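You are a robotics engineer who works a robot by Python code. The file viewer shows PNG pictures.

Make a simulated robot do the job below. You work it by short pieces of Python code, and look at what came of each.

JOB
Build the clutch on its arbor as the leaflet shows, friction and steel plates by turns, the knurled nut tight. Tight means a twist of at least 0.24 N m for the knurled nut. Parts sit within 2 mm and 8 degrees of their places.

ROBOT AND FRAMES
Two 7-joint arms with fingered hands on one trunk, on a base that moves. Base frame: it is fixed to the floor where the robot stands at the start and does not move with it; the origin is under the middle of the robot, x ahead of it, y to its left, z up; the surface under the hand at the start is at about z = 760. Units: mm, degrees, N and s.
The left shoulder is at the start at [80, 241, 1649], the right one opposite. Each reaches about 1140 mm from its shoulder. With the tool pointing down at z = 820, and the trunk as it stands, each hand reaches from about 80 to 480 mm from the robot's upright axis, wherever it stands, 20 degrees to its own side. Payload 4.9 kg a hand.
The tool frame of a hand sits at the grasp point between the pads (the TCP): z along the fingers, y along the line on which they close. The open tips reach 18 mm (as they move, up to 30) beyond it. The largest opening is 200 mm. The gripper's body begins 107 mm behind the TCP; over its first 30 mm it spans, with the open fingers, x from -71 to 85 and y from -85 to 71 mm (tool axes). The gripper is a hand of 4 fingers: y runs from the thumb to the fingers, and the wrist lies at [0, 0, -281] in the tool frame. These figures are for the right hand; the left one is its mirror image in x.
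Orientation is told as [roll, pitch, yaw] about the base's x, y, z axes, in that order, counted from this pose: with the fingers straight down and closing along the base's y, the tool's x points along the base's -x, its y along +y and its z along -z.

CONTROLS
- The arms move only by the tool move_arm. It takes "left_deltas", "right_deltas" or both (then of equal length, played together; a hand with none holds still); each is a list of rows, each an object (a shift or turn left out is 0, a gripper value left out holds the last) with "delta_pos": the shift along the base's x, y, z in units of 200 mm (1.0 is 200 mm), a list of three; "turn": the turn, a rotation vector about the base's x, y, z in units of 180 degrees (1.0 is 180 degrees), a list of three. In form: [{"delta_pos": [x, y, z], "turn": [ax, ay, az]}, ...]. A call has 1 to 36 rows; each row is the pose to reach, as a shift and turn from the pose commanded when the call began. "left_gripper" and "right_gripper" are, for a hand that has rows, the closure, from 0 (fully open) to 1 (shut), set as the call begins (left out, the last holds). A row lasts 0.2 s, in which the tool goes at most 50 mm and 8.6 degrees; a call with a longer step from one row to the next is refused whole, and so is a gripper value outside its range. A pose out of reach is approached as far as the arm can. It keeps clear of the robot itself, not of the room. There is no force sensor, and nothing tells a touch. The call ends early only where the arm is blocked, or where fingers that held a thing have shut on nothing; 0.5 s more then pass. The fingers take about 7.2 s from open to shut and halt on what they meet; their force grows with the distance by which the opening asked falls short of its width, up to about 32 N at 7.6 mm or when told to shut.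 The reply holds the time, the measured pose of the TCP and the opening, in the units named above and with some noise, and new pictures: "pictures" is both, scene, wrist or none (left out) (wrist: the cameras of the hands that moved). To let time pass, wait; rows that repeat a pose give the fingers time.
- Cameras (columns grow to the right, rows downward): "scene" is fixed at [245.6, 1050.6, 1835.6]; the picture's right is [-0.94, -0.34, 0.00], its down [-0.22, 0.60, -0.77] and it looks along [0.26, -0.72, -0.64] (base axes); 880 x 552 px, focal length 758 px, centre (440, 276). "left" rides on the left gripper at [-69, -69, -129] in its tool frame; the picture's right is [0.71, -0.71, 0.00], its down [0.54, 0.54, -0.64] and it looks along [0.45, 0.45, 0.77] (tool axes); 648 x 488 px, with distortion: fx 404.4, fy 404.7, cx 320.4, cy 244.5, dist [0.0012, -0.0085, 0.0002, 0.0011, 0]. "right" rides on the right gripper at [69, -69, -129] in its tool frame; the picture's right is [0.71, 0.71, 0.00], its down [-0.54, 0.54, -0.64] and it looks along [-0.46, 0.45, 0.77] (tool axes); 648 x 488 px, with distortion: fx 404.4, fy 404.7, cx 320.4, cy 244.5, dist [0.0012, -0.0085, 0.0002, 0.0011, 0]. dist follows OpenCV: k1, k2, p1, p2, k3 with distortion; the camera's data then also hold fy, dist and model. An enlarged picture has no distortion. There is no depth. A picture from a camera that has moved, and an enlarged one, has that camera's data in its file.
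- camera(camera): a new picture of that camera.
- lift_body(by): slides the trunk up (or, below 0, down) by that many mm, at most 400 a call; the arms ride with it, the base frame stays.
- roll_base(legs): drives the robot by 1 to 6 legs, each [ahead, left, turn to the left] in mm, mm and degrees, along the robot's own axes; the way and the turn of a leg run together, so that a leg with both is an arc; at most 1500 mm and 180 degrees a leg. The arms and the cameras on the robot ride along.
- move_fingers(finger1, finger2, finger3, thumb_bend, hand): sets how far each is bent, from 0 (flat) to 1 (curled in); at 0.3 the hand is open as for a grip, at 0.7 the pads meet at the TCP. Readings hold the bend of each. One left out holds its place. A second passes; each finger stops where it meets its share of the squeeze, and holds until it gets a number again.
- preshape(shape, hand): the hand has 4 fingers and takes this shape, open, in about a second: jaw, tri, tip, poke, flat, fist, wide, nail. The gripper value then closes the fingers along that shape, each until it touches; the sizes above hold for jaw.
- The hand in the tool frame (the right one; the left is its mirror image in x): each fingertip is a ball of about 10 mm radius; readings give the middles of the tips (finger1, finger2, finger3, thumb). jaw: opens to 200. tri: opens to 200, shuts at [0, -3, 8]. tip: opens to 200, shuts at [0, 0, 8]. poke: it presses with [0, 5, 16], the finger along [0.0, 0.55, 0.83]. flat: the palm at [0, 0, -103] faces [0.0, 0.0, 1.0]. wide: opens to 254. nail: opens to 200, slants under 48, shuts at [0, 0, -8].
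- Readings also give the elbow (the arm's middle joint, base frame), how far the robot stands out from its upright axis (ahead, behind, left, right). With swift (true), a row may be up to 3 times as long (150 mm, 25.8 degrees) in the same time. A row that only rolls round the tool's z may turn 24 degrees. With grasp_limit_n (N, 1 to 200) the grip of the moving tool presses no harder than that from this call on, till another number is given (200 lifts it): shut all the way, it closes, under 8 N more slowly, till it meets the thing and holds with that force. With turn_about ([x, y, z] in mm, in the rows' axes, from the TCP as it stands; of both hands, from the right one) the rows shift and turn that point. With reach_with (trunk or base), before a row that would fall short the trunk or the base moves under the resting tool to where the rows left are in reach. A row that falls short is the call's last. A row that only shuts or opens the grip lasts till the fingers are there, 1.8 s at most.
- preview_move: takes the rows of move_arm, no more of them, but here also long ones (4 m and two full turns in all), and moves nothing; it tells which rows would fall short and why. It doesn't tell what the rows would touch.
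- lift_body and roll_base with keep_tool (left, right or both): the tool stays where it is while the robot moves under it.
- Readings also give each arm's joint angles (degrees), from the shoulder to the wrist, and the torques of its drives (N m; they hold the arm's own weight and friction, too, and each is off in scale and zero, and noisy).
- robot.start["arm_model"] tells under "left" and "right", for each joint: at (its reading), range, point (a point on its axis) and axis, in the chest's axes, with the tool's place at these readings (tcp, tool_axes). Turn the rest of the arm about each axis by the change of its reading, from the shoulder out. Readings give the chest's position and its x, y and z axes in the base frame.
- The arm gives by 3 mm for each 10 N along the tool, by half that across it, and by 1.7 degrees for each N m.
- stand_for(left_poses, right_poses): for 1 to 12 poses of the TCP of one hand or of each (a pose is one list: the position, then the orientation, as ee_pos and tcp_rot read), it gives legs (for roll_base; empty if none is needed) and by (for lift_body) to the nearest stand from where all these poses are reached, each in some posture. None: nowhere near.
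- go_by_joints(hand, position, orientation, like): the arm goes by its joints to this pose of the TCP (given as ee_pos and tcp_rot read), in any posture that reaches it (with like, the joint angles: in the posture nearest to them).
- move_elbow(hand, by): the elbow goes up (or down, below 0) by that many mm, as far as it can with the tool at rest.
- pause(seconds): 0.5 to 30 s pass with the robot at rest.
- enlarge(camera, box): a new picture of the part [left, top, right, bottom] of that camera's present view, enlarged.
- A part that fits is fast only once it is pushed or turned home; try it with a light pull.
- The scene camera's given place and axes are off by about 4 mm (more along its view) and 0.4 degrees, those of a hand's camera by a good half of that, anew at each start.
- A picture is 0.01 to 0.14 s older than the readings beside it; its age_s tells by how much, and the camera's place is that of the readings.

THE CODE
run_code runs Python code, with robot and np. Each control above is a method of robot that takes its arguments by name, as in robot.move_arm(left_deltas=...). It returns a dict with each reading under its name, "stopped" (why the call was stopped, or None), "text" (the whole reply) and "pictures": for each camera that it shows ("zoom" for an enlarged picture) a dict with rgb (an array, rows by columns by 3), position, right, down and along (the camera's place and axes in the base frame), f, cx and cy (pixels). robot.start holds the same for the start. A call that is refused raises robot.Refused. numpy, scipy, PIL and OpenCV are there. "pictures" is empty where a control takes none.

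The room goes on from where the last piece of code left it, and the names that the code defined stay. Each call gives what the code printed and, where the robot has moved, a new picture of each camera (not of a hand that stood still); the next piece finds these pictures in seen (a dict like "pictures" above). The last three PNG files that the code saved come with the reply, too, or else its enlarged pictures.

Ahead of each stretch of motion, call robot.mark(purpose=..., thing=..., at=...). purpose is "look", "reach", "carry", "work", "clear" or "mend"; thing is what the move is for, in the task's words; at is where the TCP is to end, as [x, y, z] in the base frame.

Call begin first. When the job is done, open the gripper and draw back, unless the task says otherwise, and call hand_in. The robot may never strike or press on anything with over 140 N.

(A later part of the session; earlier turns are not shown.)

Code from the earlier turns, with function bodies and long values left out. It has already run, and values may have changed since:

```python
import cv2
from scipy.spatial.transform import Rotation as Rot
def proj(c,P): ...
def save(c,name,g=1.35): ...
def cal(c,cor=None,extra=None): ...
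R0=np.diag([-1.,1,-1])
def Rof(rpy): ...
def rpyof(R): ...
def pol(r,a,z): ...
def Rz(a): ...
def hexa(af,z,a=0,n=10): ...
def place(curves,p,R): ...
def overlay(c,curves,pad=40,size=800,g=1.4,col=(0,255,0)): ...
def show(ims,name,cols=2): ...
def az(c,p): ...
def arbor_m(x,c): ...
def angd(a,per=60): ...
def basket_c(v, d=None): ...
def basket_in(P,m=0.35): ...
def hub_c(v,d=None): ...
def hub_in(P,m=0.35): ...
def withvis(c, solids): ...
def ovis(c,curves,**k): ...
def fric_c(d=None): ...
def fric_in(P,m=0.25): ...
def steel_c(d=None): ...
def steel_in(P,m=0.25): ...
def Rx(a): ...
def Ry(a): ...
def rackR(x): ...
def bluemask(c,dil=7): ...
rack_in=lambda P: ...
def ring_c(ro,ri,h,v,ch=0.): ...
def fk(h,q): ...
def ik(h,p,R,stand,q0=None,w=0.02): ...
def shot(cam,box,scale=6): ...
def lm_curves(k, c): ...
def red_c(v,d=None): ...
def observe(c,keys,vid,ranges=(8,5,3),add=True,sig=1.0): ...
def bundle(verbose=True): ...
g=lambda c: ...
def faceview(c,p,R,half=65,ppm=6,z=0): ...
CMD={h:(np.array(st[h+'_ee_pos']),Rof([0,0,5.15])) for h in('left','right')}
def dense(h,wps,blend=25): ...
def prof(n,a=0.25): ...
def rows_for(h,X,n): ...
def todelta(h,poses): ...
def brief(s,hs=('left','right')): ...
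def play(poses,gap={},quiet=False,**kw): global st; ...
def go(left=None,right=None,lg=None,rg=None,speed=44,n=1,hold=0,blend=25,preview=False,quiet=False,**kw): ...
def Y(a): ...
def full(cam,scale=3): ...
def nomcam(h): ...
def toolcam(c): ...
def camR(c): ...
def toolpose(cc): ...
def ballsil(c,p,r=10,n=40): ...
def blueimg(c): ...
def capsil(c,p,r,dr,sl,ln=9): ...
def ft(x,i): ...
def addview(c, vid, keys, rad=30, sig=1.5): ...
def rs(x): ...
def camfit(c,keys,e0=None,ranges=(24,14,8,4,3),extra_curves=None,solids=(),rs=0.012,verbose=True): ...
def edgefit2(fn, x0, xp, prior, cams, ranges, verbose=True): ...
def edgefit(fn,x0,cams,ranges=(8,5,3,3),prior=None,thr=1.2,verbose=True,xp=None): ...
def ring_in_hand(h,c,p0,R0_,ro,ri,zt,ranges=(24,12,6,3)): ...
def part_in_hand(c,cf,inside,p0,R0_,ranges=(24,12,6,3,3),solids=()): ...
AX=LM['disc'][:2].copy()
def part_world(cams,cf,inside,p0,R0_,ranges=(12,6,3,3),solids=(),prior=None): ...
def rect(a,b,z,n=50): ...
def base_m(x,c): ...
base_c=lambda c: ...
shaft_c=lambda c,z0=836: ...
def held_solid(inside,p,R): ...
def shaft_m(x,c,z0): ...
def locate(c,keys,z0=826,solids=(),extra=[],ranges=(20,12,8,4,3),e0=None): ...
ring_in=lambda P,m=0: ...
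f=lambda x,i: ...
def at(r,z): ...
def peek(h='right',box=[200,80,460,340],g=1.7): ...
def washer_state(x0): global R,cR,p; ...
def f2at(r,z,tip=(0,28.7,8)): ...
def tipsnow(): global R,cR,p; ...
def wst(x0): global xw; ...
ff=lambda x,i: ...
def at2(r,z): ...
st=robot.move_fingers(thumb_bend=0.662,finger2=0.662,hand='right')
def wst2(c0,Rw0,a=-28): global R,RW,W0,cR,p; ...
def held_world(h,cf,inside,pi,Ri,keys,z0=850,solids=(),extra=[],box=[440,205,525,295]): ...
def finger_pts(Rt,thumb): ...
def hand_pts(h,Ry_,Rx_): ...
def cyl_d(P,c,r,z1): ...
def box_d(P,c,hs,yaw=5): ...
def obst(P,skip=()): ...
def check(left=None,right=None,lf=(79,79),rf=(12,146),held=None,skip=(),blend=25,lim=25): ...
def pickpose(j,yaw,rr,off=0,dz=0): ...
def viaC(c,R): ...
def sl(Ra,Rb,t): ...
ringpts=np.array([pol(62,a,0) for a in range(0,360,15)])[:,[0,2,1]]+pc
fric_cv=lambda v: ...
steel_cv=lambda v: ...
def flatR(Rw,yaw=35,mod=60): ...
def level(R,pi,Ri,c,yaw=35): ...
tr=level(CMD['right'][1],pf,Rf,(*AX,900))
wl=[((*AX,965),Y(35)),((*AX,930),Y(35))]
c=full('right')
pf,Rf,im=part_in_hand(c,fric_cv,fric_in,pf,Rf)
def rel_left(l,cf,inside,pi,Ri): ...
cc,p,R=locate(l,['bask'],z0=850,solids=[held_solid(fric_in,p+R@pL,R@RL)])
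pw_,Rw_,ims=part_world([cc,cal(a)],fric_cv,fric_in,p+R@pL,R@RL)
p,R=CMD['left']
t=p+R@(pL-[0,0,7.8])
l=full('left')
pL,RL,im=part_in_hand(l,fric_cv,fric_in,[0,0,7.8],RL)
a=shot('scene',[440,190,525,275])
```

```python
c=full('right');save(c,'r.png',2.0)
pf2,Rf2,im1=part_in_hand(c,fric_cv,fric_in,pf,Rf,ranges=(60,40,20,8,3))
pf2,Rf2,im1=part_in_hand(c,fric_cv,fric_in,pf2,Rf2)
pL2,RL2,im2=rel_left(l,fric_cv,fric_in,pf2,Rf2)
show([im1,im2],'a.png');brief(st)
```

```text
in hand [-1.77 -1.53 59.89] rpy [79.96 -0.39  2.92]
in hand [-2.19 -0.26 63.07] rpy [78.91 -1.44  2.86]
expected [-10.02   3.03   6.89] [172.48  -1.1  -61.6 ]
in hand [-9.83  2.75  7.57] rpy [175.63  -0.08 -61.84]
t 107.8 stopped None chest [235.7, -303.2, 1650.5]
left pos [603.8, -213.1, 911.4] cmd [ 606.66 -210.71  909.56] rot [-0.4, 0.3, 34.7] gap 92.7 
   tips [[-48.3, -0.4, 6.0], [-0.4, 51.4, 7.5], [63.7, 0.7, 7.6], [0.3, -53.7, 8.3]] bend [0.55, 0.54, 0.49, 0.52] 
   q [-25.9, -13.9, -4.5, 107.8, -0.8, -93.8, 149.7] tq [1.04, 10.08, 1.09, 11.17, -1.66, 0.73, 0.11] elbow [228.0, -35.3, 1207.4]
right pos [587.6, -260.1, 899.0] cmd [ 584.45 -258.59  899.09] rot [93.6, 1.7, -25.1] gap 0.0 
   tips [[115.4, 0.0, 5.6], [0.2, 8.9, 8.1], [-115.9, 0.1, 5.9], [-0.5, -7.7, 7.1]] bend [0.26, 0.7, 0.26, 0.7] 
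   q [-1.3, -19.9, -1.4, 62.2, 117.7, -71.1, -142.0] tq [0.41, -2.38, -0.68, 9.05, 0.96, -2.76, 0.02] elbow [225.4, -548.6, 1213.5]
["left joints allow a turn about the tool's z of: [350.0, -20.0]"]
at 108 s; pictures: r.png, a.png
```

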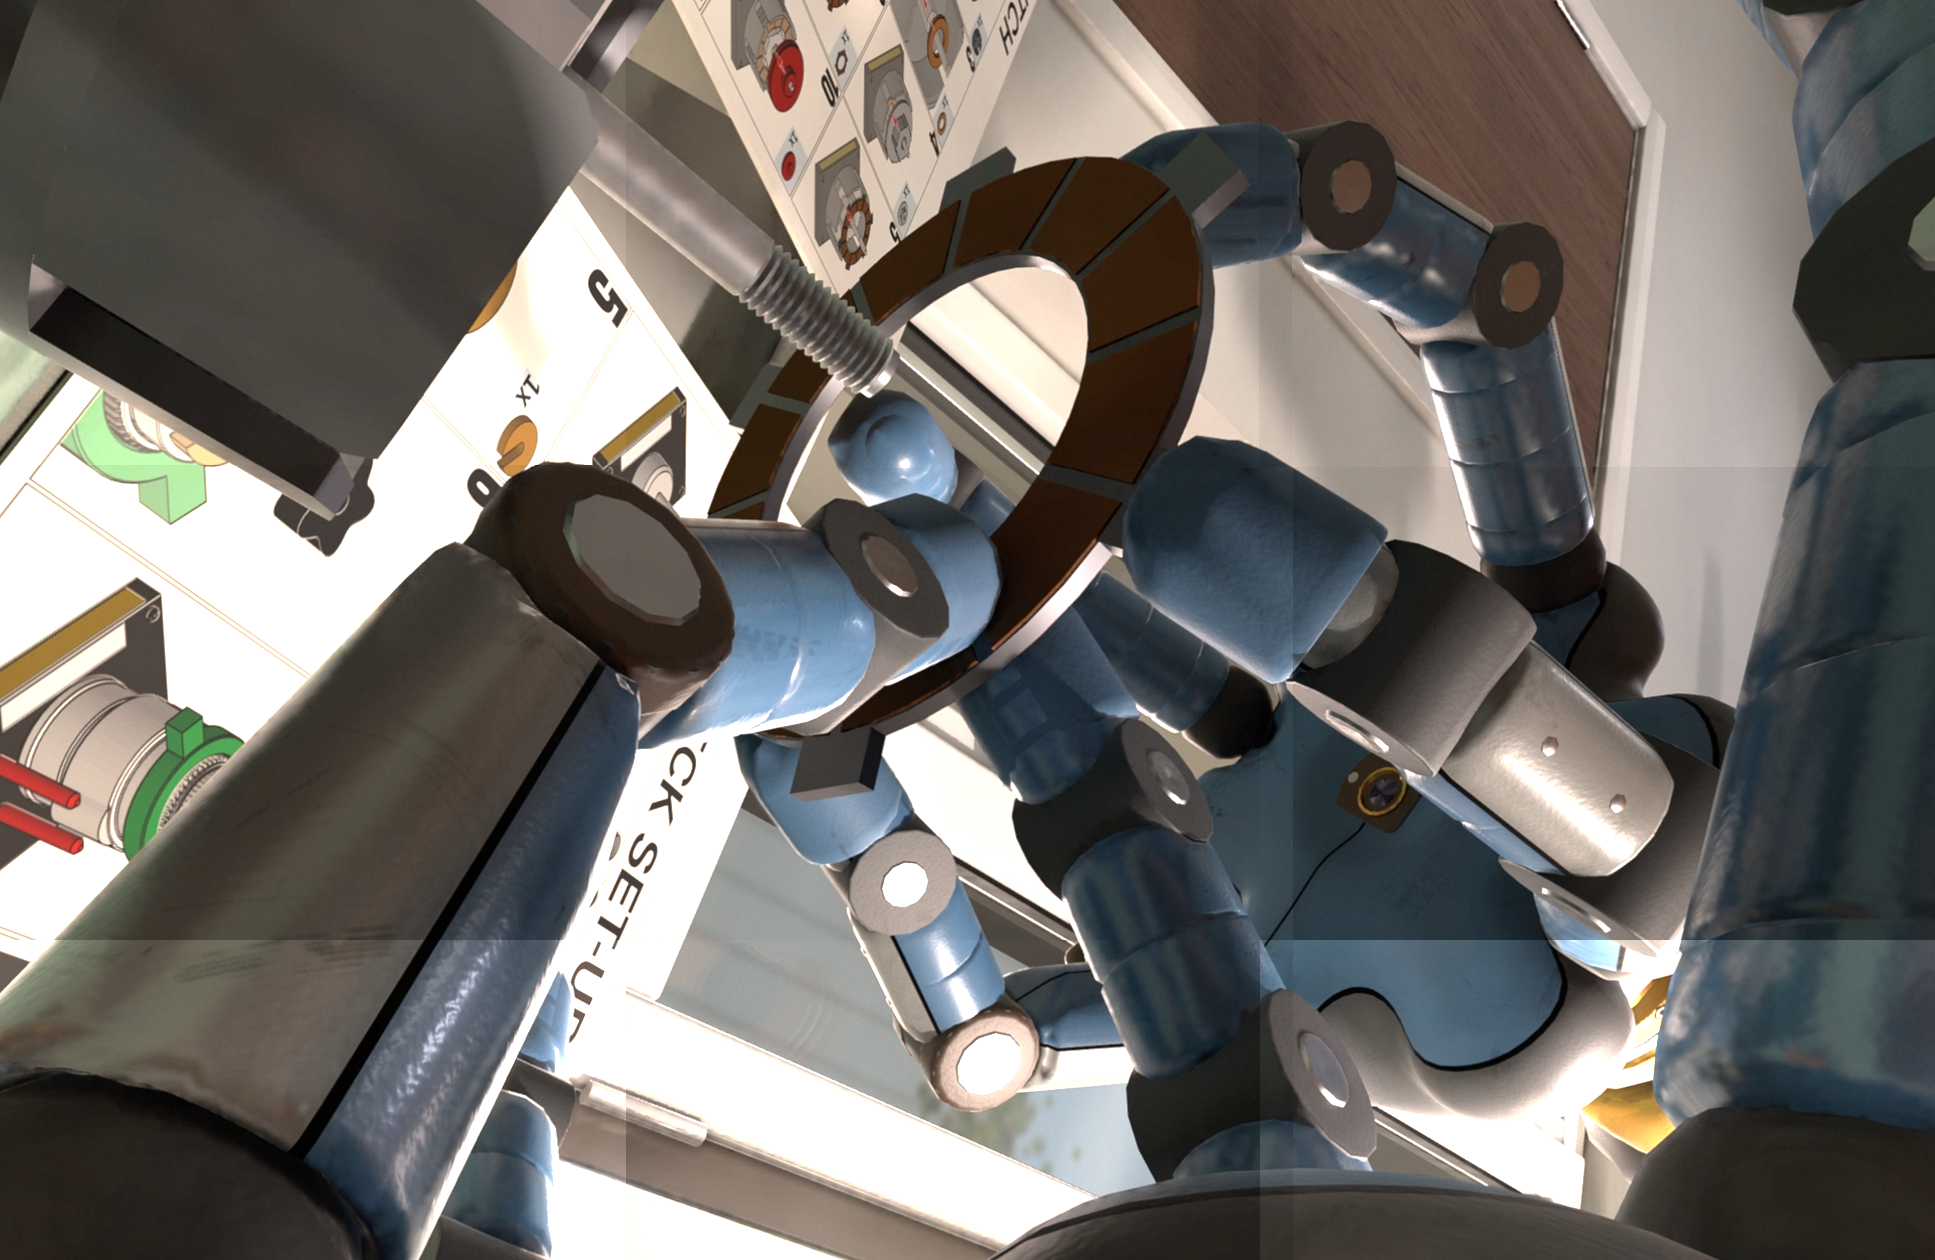

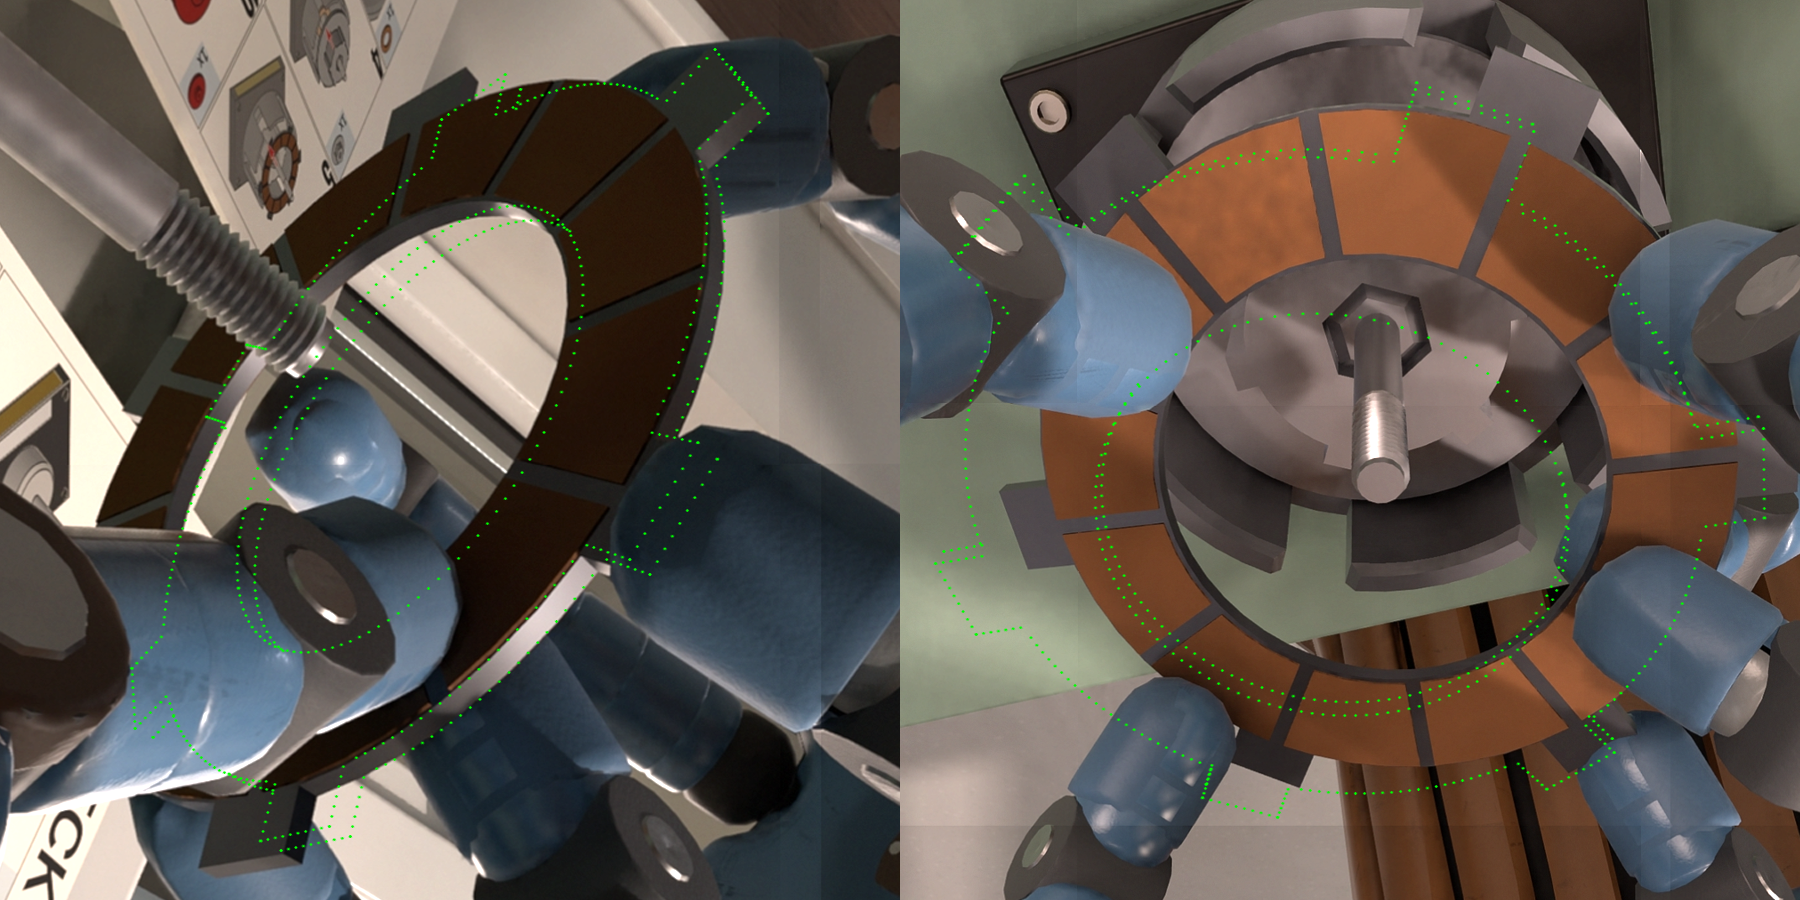

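```python
def chamfer(c):
    g=cv2.GaussianBlur(np.clip(np.sqrt(c['rgb'].astype(np.float32))*16,0,255).astype(np.uint8),(0,0),1.3)
    e=cv2.Canny(g,14,30);return cv2.distanceTransform((e==0).astype(np.uint8),cv2.DIST_L2,3)
def pivot_search(c,cf,inside,p0,R0_,piv,rng=((-20,20),(-14,14),(-20,20)),step=1.5):
    t=toolcam(c);D=chamfer(t);m=bluemask(t,5);P=np.concatenate(place(cf(0),p0,R0_));P=P[withvis(t,[(inside,p0,R0_)])['vis'](P)][::2];H,W=D.shape
    def sc(x,cap):
        Rr=Rot.from_rotvec(np.radians(x[:3])).as_matrix();uv=proj(t,(P-piv)@Rr.T+piv+x[3:]);u=np.clip(uv[:,0].astype(int),0,W-1);v=np.clip(uv[:,1].astype(int),0,H-1)
        return np.where(m[v,u],cap*.6,np.minimum(D[v,u],cap)).mean()
    G=np.array([[a,b,d,0,0,0] for a in np.arange(*rng[0],step) for b in np.arange(*rng[1],step) for d in np.arange(*rng[2],step)])
    S=np.array([sc(g,20) for g in G]);best=[]
    from scipy.optimize import minimize
    for i in np.argsort(S)[:8]:
        r=minimize(sc,G[i],args=(10,),method='Powell',options=dict(xtol=.02,ftol=1e-3),bounds=[(v-3,v+3) for v in G[i]]);best.append((r.fun,r.x))
    f,x=min(best,key=lambda q:q[0]);print('search',f,x);Rr=Rot.from_rotvec(np.radians(x[:3])).as_matrix()
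    return Rr@(p0-piv)+piv+x[3:],Rr@R0_
q=pivot_search(c,fric_cv,fric_in,pf,Rf,np.array([0,0,8.]))
pf2,Rf2,im1=part_in_hand(c,fric_cv,fric_in,*q,ranges=(10,6,4,3))
pr,Rr=np.array(st['right_ee_pos']),Rof(st['right_tcp_rot']);pl,Rl=np.array(st['left_ee_pos']),Rof(st['left_tcp_rot'])
q=pivot_search(l,fric_cv,fric_in,Rl.T@(pr+Rr@pf2-pl),Rl.T@Rr@Rf2,Rl.T@(pr+Rr@[0,0,8]-pl),rng=[(-6,6)]*3)
pL2,RL2,im2=part_in_hand(l,fric_cv,fric_in,*q,ranges=(12,6,4,3))
print((np.array(st['left_fingertips'])-pL2)@RL2, (np.array(st['right_fingertips'])[[1,3]]-pf2)@Rf2)
t=toolcam(l);sph=[]
for tp in st['left_fingertips']:
    tp=np.array(tp);d=tp-t['position'];d/=np.linalg.norm(d);u=np.cross(d,[0,0,1]);u/=np.linalg.norm(u);v=np.cross(d,u);aa=np.linspace(0,6.28,40)
    sph+=[tp+10*(np.outer(np.cos(aa),u)+np.outer(np.sin(aa),v)),tp[None]]
show([im1,im2],'a.png');show([overlay(t,sph,size=1100)],'b.png',1)
```

```text
search 2.0982609 [ 9.53 -5.12  4.34 -0.23  0.03  0.71]
in hand [-1.93 -9.26 49.89] rpy [76.88 -5.25 -2.6 ]
search 2.3351796 [-0.5   0.43  0.15 -1.28  1.97  0.03]
in hand [-5.95 -3.59 18.24] rpy [170.24   5.   -64.9 ]
[[ 13.95 -36.84 -20.04]
 [-52.89 -16.99  -9.17]
 [-34.23  61.67   2.8 ]
 [ 41.7   28.83  -8.87]] [[ 0.88 44.88 -8.07]
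 [ 2.42 41.97  8.24]]
at 108 s; pictures: a.png, b.png
```

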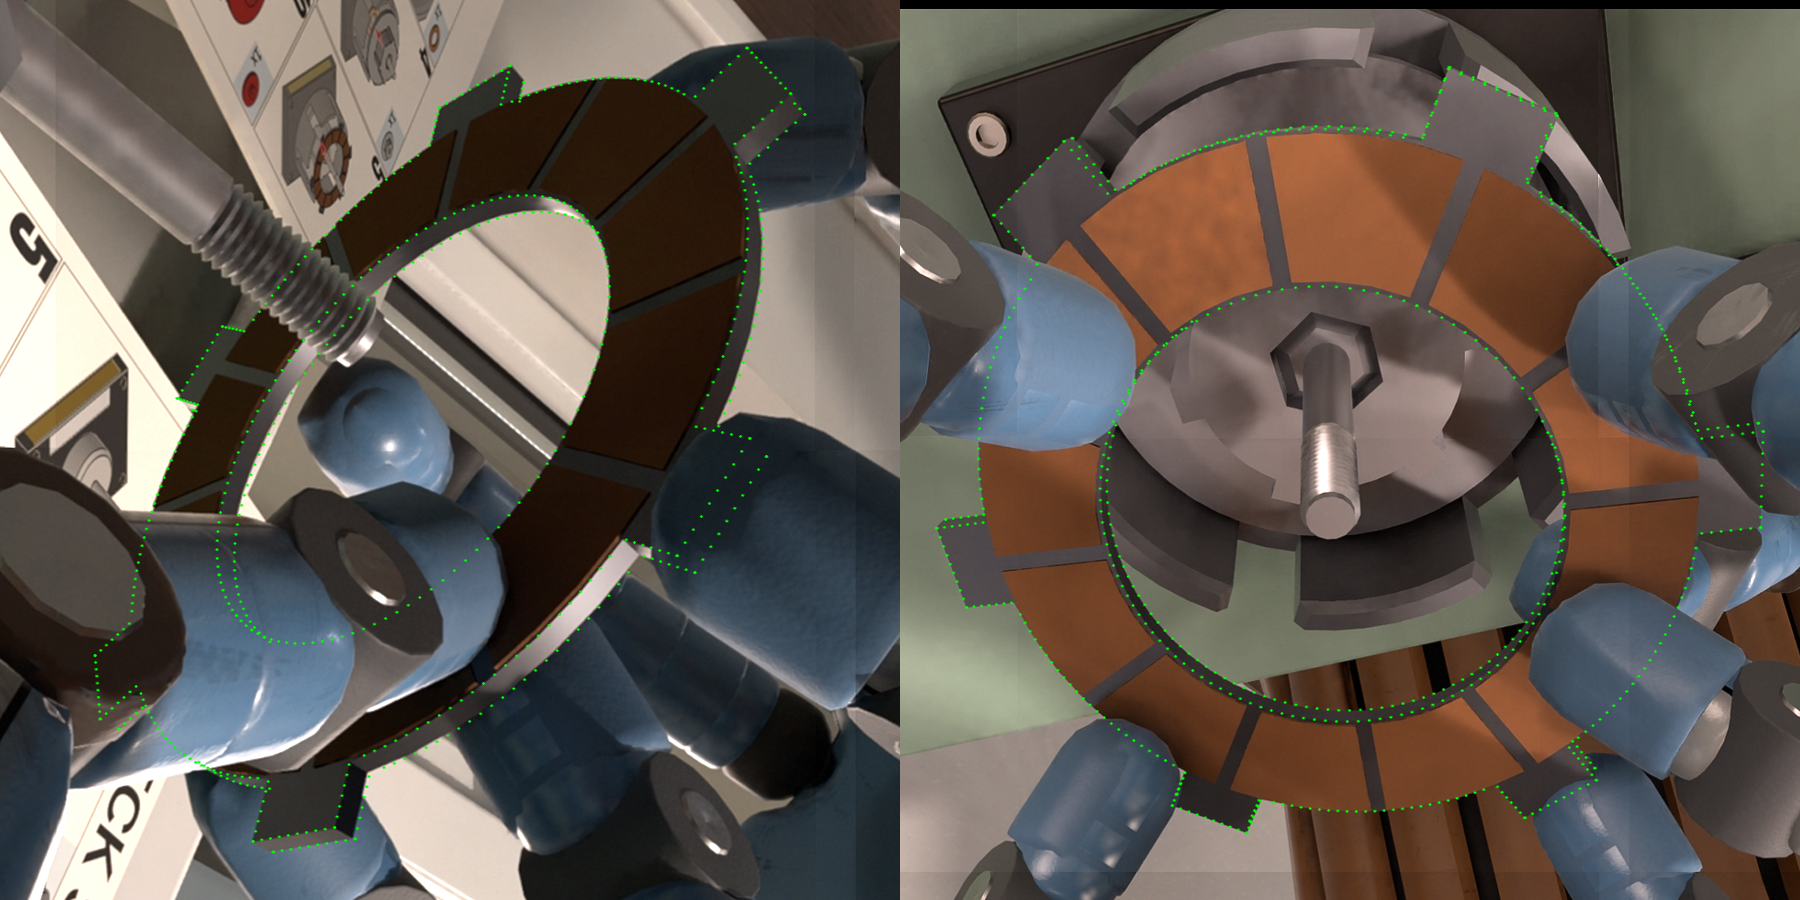

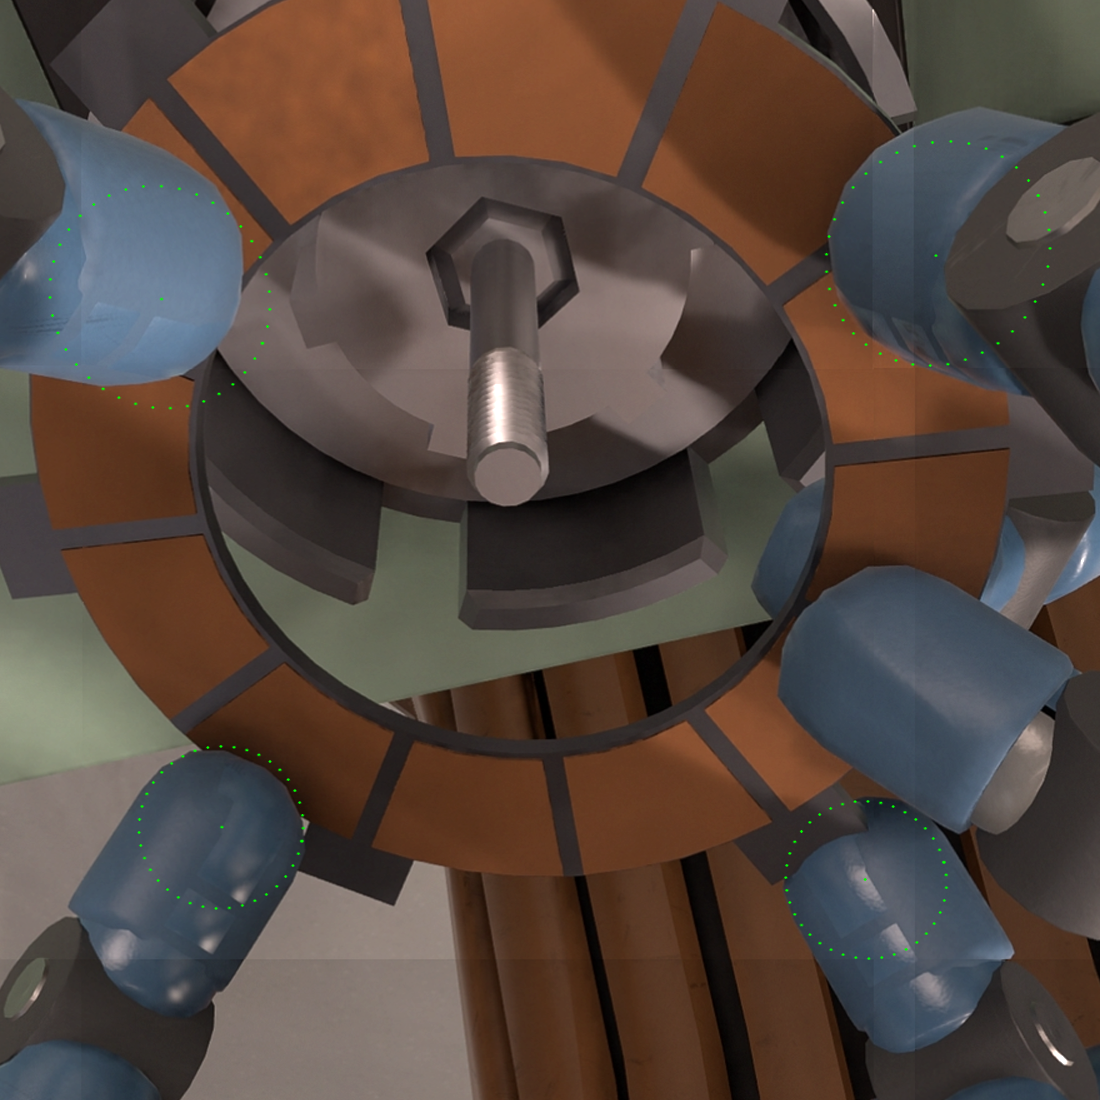

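```python
robot.mark(purpose='mend',thing='friction plate',at=[float(v) for v in CMD['left'][0]])
go(left=[CMD['left']],lg=138)
c=full('right');l=full('left')
q=pivot_search(c,fric_cv,fric_in,pf,Rf,np.array([0,0,8.]),rng=((-6,16),(-10,6),(-8,10)))
pf2,Rf2,im1=part_in_hand(c,fric_cv,fric_in,*q,ranges=(10,6,4,3))
pL2,RL2,im2=rel_left(l,fric_cv,fric_in,pf2,Rf2);show([im1,im2],'a.png')
```

```text
t 109.0 stopped None chest [235.5, -303.2, 1650.5]
left pos [606.4, -211.4, 909.3] cmd [ 606.66 -210.71  909.56] rot [-0.1, -0.1, 34.8] gap 138.0 
   tips [[-77.2, 0.1, 8.9], [0.4, 79.0, 7.6], [78.7, -0.5, 8.5], [0.3, -79.8, 7.9]] bend [0.43, 0.42, 0.42, 0.42] 
   q [-25.9, -13.8, -4.5, 107.6, -1.1, -93.6, 149.8] tq [-1.08, 9.17, -1.51, 12.08, 0.21, 0.29, 0.08] elbow [228.5, -34.5, 1204.0]
["left joints allow a turn about the tool's z of: [350.0, -20.0]"]
search 1.9892925 [ 7.53 -1.13  3.79 -0.02 -0.01 -0.01]
in hand [ 1.05 -7.6  49.94] rpy [78.7  -1.41 -2.4 ]
expected [ 2.68 -0.29 14.94] [172.14   4.15 -61.24]
in hand [ 0.32 -1.22 14.48] rpy [172.24   4.58 -61.09]
at 109 s; pictures: scene, left, a.png
```

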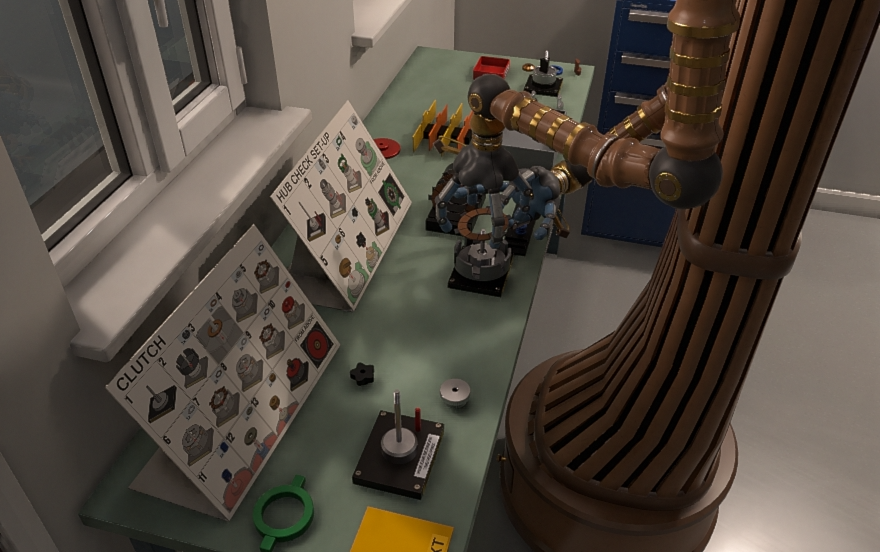

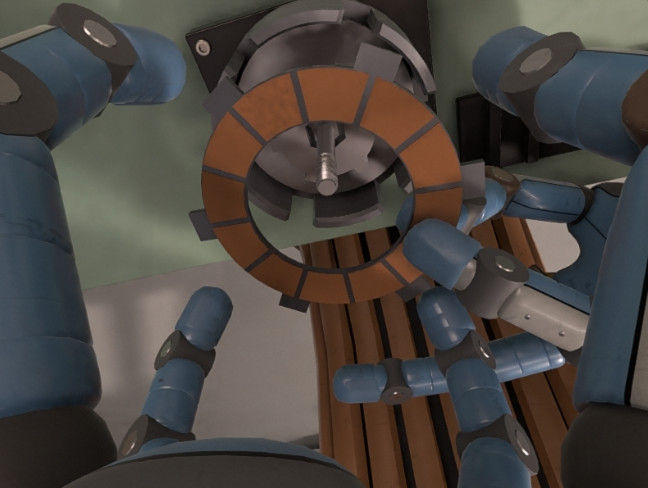

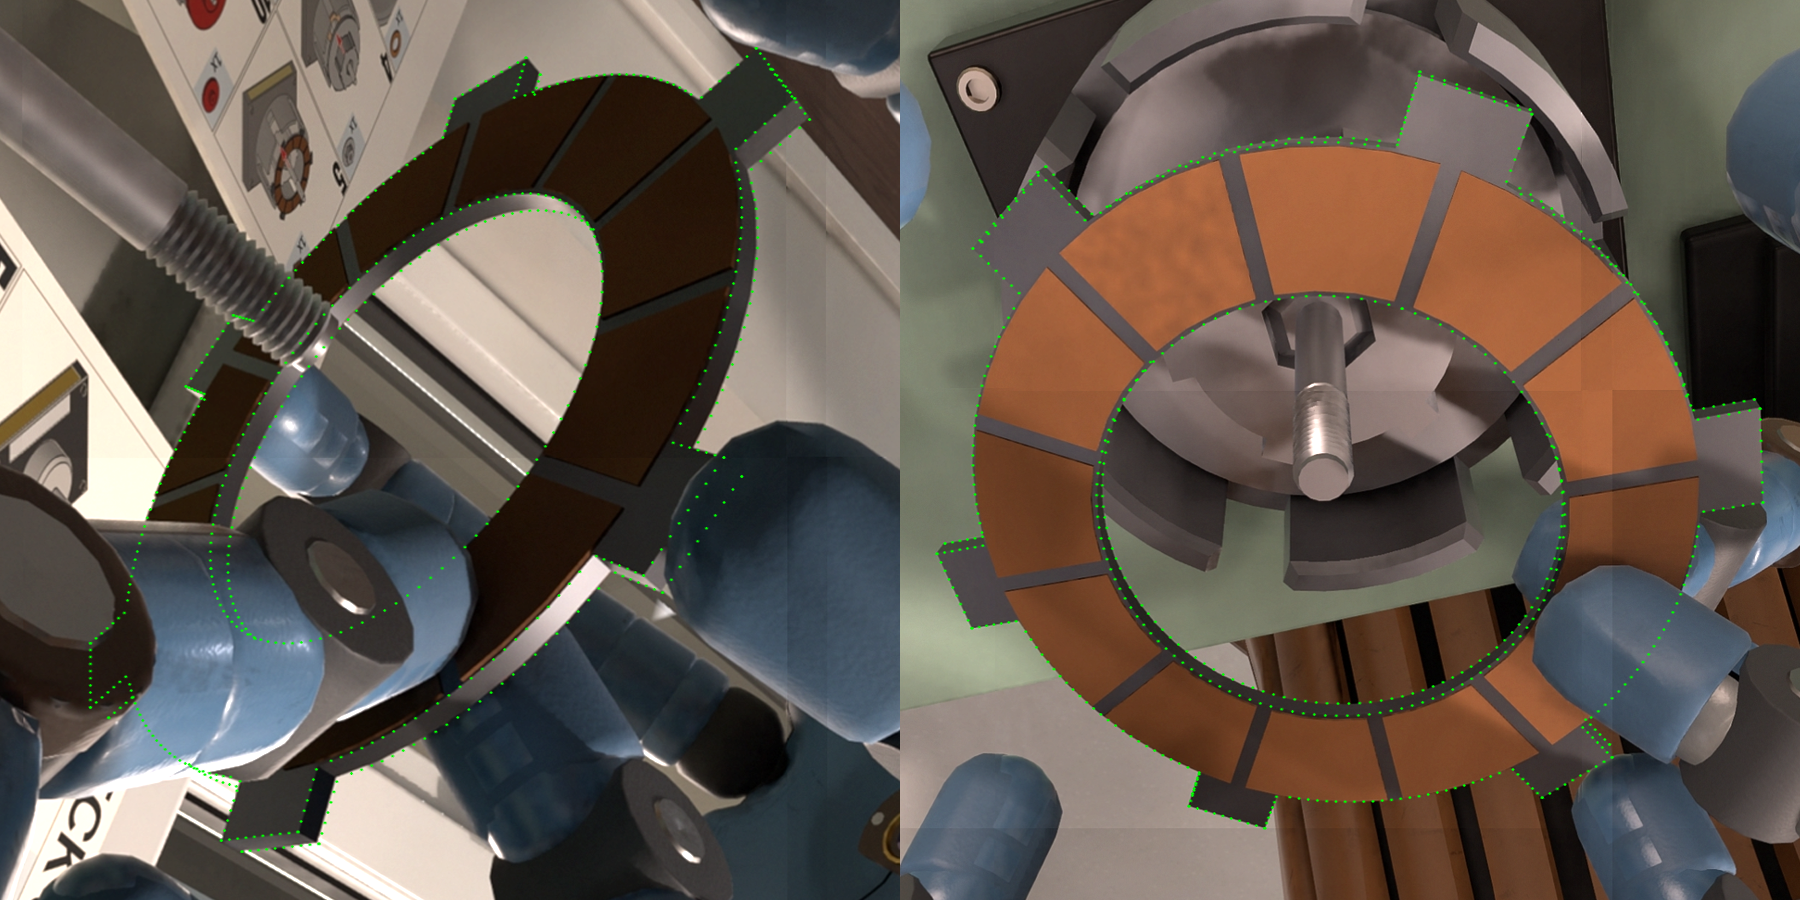

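```python
def match_left(pL,RL,zt=4.3,yaw=0):
    p,R=CMD['left'];Rn=R0.T@flatR(R0@RL,yaw);R2=R@RL@Rn.T;return p+R@pL-R2@[0,0,zt],R2
pf,Rf=pf2,Rf2
t=match_left(pL2,RL2);print(t[0],rpyof(t[1]))
check(left=[t],rf=(12,116))
go(left=[t],speed=25,n=3)
l=full('left');pL,RL,im2=rel_left(l,fric_cv,fric_in,pf,Rf);show([im2],'a.png',1)
```

```text
[ 607.66 -211.53  899.33] [ 0.11  9.01 34.23]
{'right-basket': (24.6, 39), 'hands': (20.2, 39)}
t 110.0 stopped None chest [235.8, -303.1, 1650.5]
left pos [607.9, -210.3, 899.5] cmd [ 607.66 -211.53  899.33] rot [0.1, 8.9, 34.3] gap 137.9 
   tips [[-77.2, 0.1, 8.9], [0.4, 79.0, 7.6], [78.7, -0.5, 8.5], [0.3, -79.8, 7.9]] bend [0.43, 0.42, 0.42, 0.42] 
   q [-23.2, -10.6, -1.9, 102.9, 6.8, -97.4, 144.9] tq [-0.45, 10.75, -1.05, 11.71, 0.53, 0.07, 0.15] elbow [252.3, -43.6, 1200.7]
["left joints allow a turn about the tool's z of: [330.0, -30.0]"]
expected [2.27 0.9  5.13] [179.92  -0.41 -60.21]
in hand [ 1.   -1.32  3.45] rpy [-179.54   -0.57  -60.25]
at 110 s; pictures: scene, left, a.png
```

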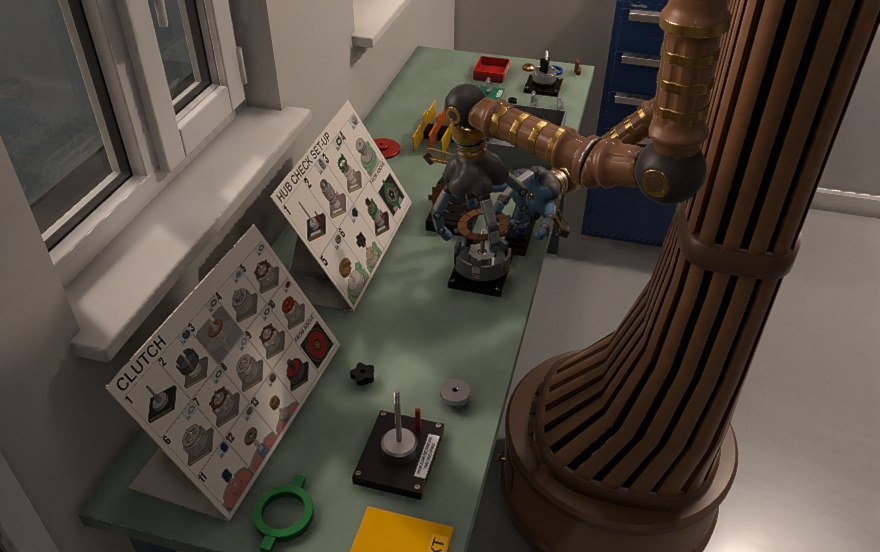

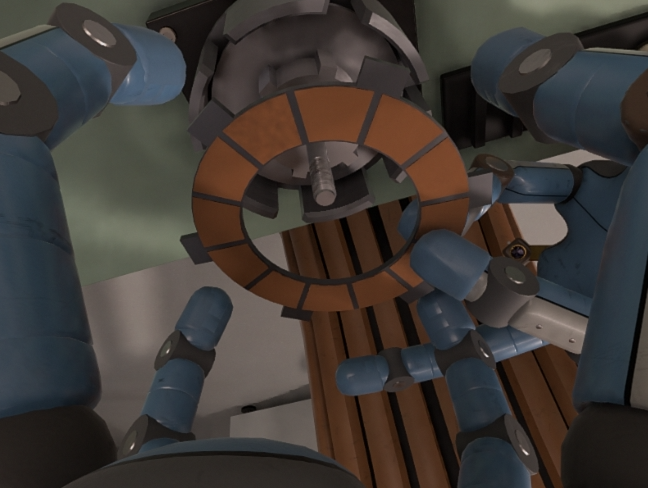

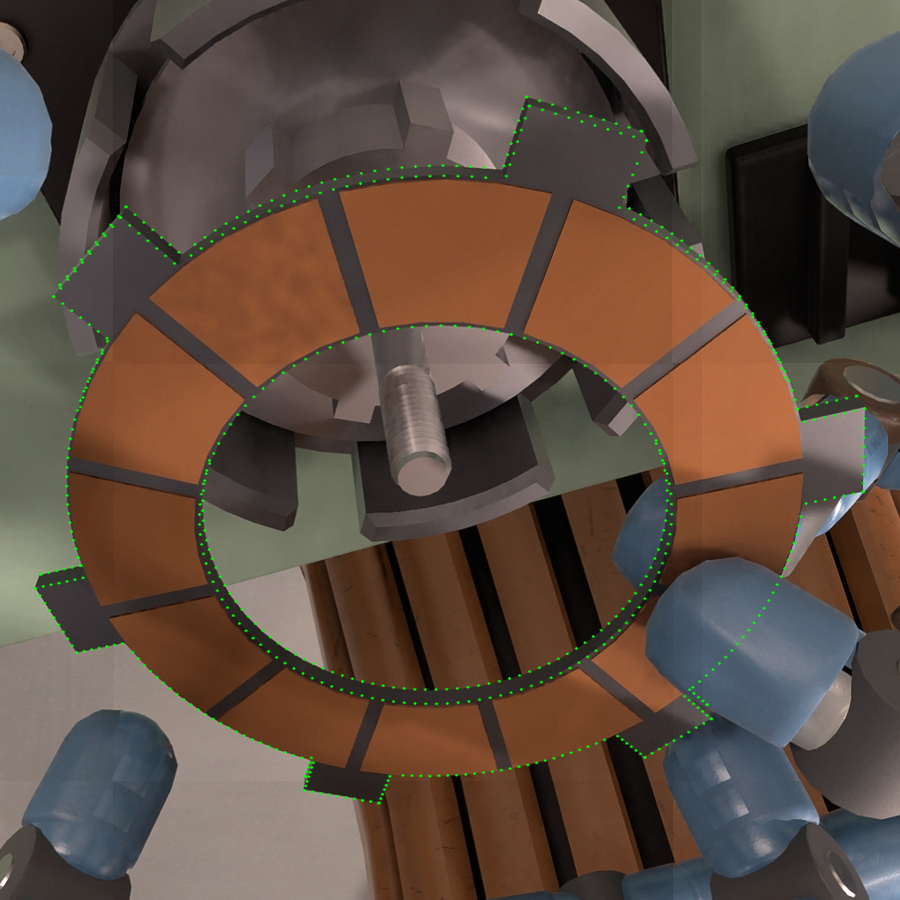

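```python
bend=lambda R:0.3+(110-R)/250
robot.mark(purpose='reach',thing='friction plate',at=[float(v) for v in CMD['left'][0]])
st=robot.move_fingers(hand='left',finger2=bend(58),thumb_bend=bend(59.5),finger1=bend(74),finger3=bend(75.5));brief(st)
l=full('left');pL,RL,im2=part_in_hand(l,fric_cv,fric_in,pL,RL);show([im2],'a.png',1)
def tips_rel(pL,RL):
    q=(np.array(st['left_fingertips'])-pL)@RL;print('r',np.hypot(q[:,0],q[:,1]),'az',np.degrees(np.arctan2(q[:,1],q[:,0])),'z(tool dir)',q[:,2]*np.sign(RL[2,2]))
tips_rel(pL,RL)
```

```text
t 111.3 stopped None chest [235.7, -303.2, 1650.5]
left pos [608.1, -210.7, 899.5] cmd [ 607.66 -211.53  899.33] rot [0.1, 8.8, 34.5] gap 79.7 
   tips [[-74.6, -0.2, 8.8], [0.0, 63.6, 8.4], [76.4, -0.1, 7.7], [-0.2, -59.4, 8.0]] bend [0.44, 0.48, 0.43, 0.5] 
   q [-23.2, -10.6, -2.0, 102.9, 6.8, -97.4, 145.0] tq [-0.84, 10.98, -1.12, 11.32, 0.26, -0.36, 0.19] elbow [252.3, -43.6, 1200.7]
right pos [584.3, -258.9, 899.3] cmd [ 584.45 -258.59  899.09] rot [93.6, 1.7, -24.9] gap 0.0 
   tips [[115.4, 0.0, 5.6], [1.2, 9.3, 8.0], [-115.9, 0.1, 5.9], [-0.5, -7.7, 7.1]] bend [0.26, 0.7, 0.26, 0.71] 
   q [-1.4, -20.1, -1.2, 62.2, 117.6, -71.5, -142.0] tq [0.96, 2.01, -0.31, 8.68, 1.04, -1.32, 0.01] elbow [220.4, -548.5, 1213.5]
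in hand [2.56 1.64 3.26] rpy [-178.74   -1.84  -57.38]
r [76.93 62.07 73.98 61.02] az [ -56.07 -145.16  121.33   30.23] z(tool dir) [8.32 4.28 1.81 5.76]
at 111 s; pictures: scene, left, a.png
```

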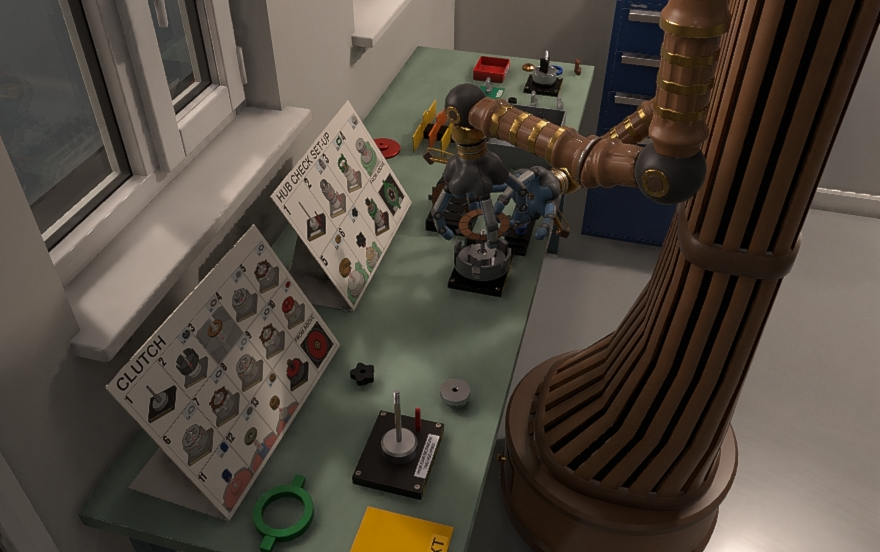

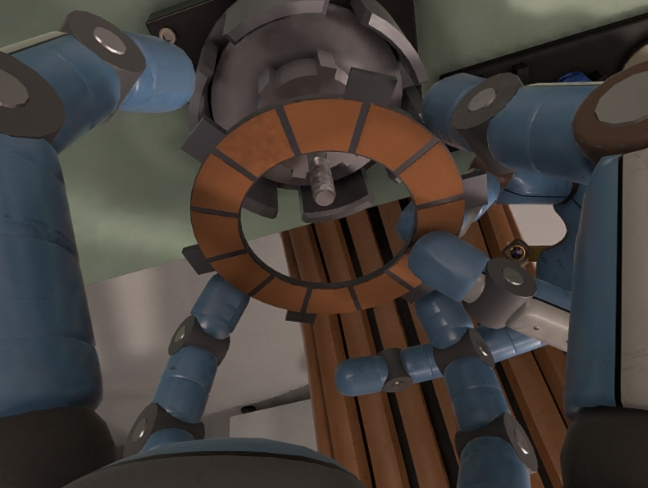

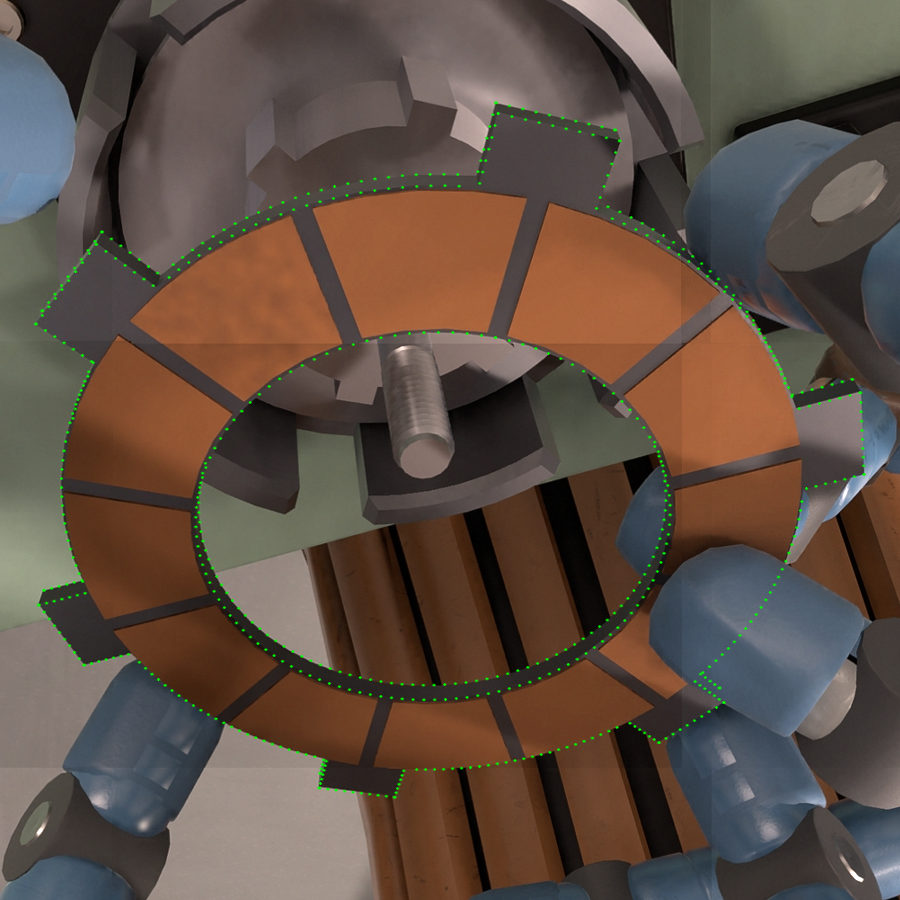

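```python
st=robot.move_fingers(hand='left',finger1=bend(64),finger3=bend(69.5));brief(st)
l=full('left');pL,RL,im2=part_in_hand(l,fric_cv,fric_in,pL,RL);show([im2],'a.png',1)
tips_rel(pL,RL)
```

```text
t 112.2 stopped None chest [235.7, -303.2, 1650.5]
left pos [607.5, -210.5, 899.4] cmd [ 607.66 -211.53  899.33] rot [0.1, 8.8, 34.3] gap 74.8 
   tips [[-67.0, -0.3, 8.2], [-1.0, 62.0, 7.8], [71.6, 0.1, 7.9], [0.1, -61.3, 8.4]] bend [0.47, 0.49, 0.45, 0.5] 
   q [-23.2, -10.6, -2.0, 102.9, 6.8, -97.4, 145.0] tq [-0.93, 11.69, -0.62, 11.82, 0.21, 0.03, 0.14] elbow [252.3, -43.6, 1200.7]
right pos [584.6, -258.8, 899.2] cmd [ 584.45 -258.59  899.09] rot [93.7, 1.7, -25.0] gap 0.0 
   tips [[115.4, 0.0, 5.6], [1.2, 9.3, 8.0], [-115.9, 0.1, 5.9], [-0.5, -7.7, 7.1]] bend [0.26, 0.7, 0.26, 0.71] 
   q [-1.4, -20.1, -1.2, 62.2, 117.6, -71.5, -142.0] tq [0.76, 0.76, -0.82, 8.94, 0.88, -1.51, -0.03] elbow [220.4, -548.5, 1213.5]
in hand [ 1.28 -0.01  2.64] rpy [-178.21   -3.22  -58.41]
r [67.86 62.18 70.51 61.08] az [ -58.32 -146.48  121.81   30.89] z(tool dir) [9.38 3.33 1.31 7.75]
at 112 s; pictures: scene, left, a.png
```

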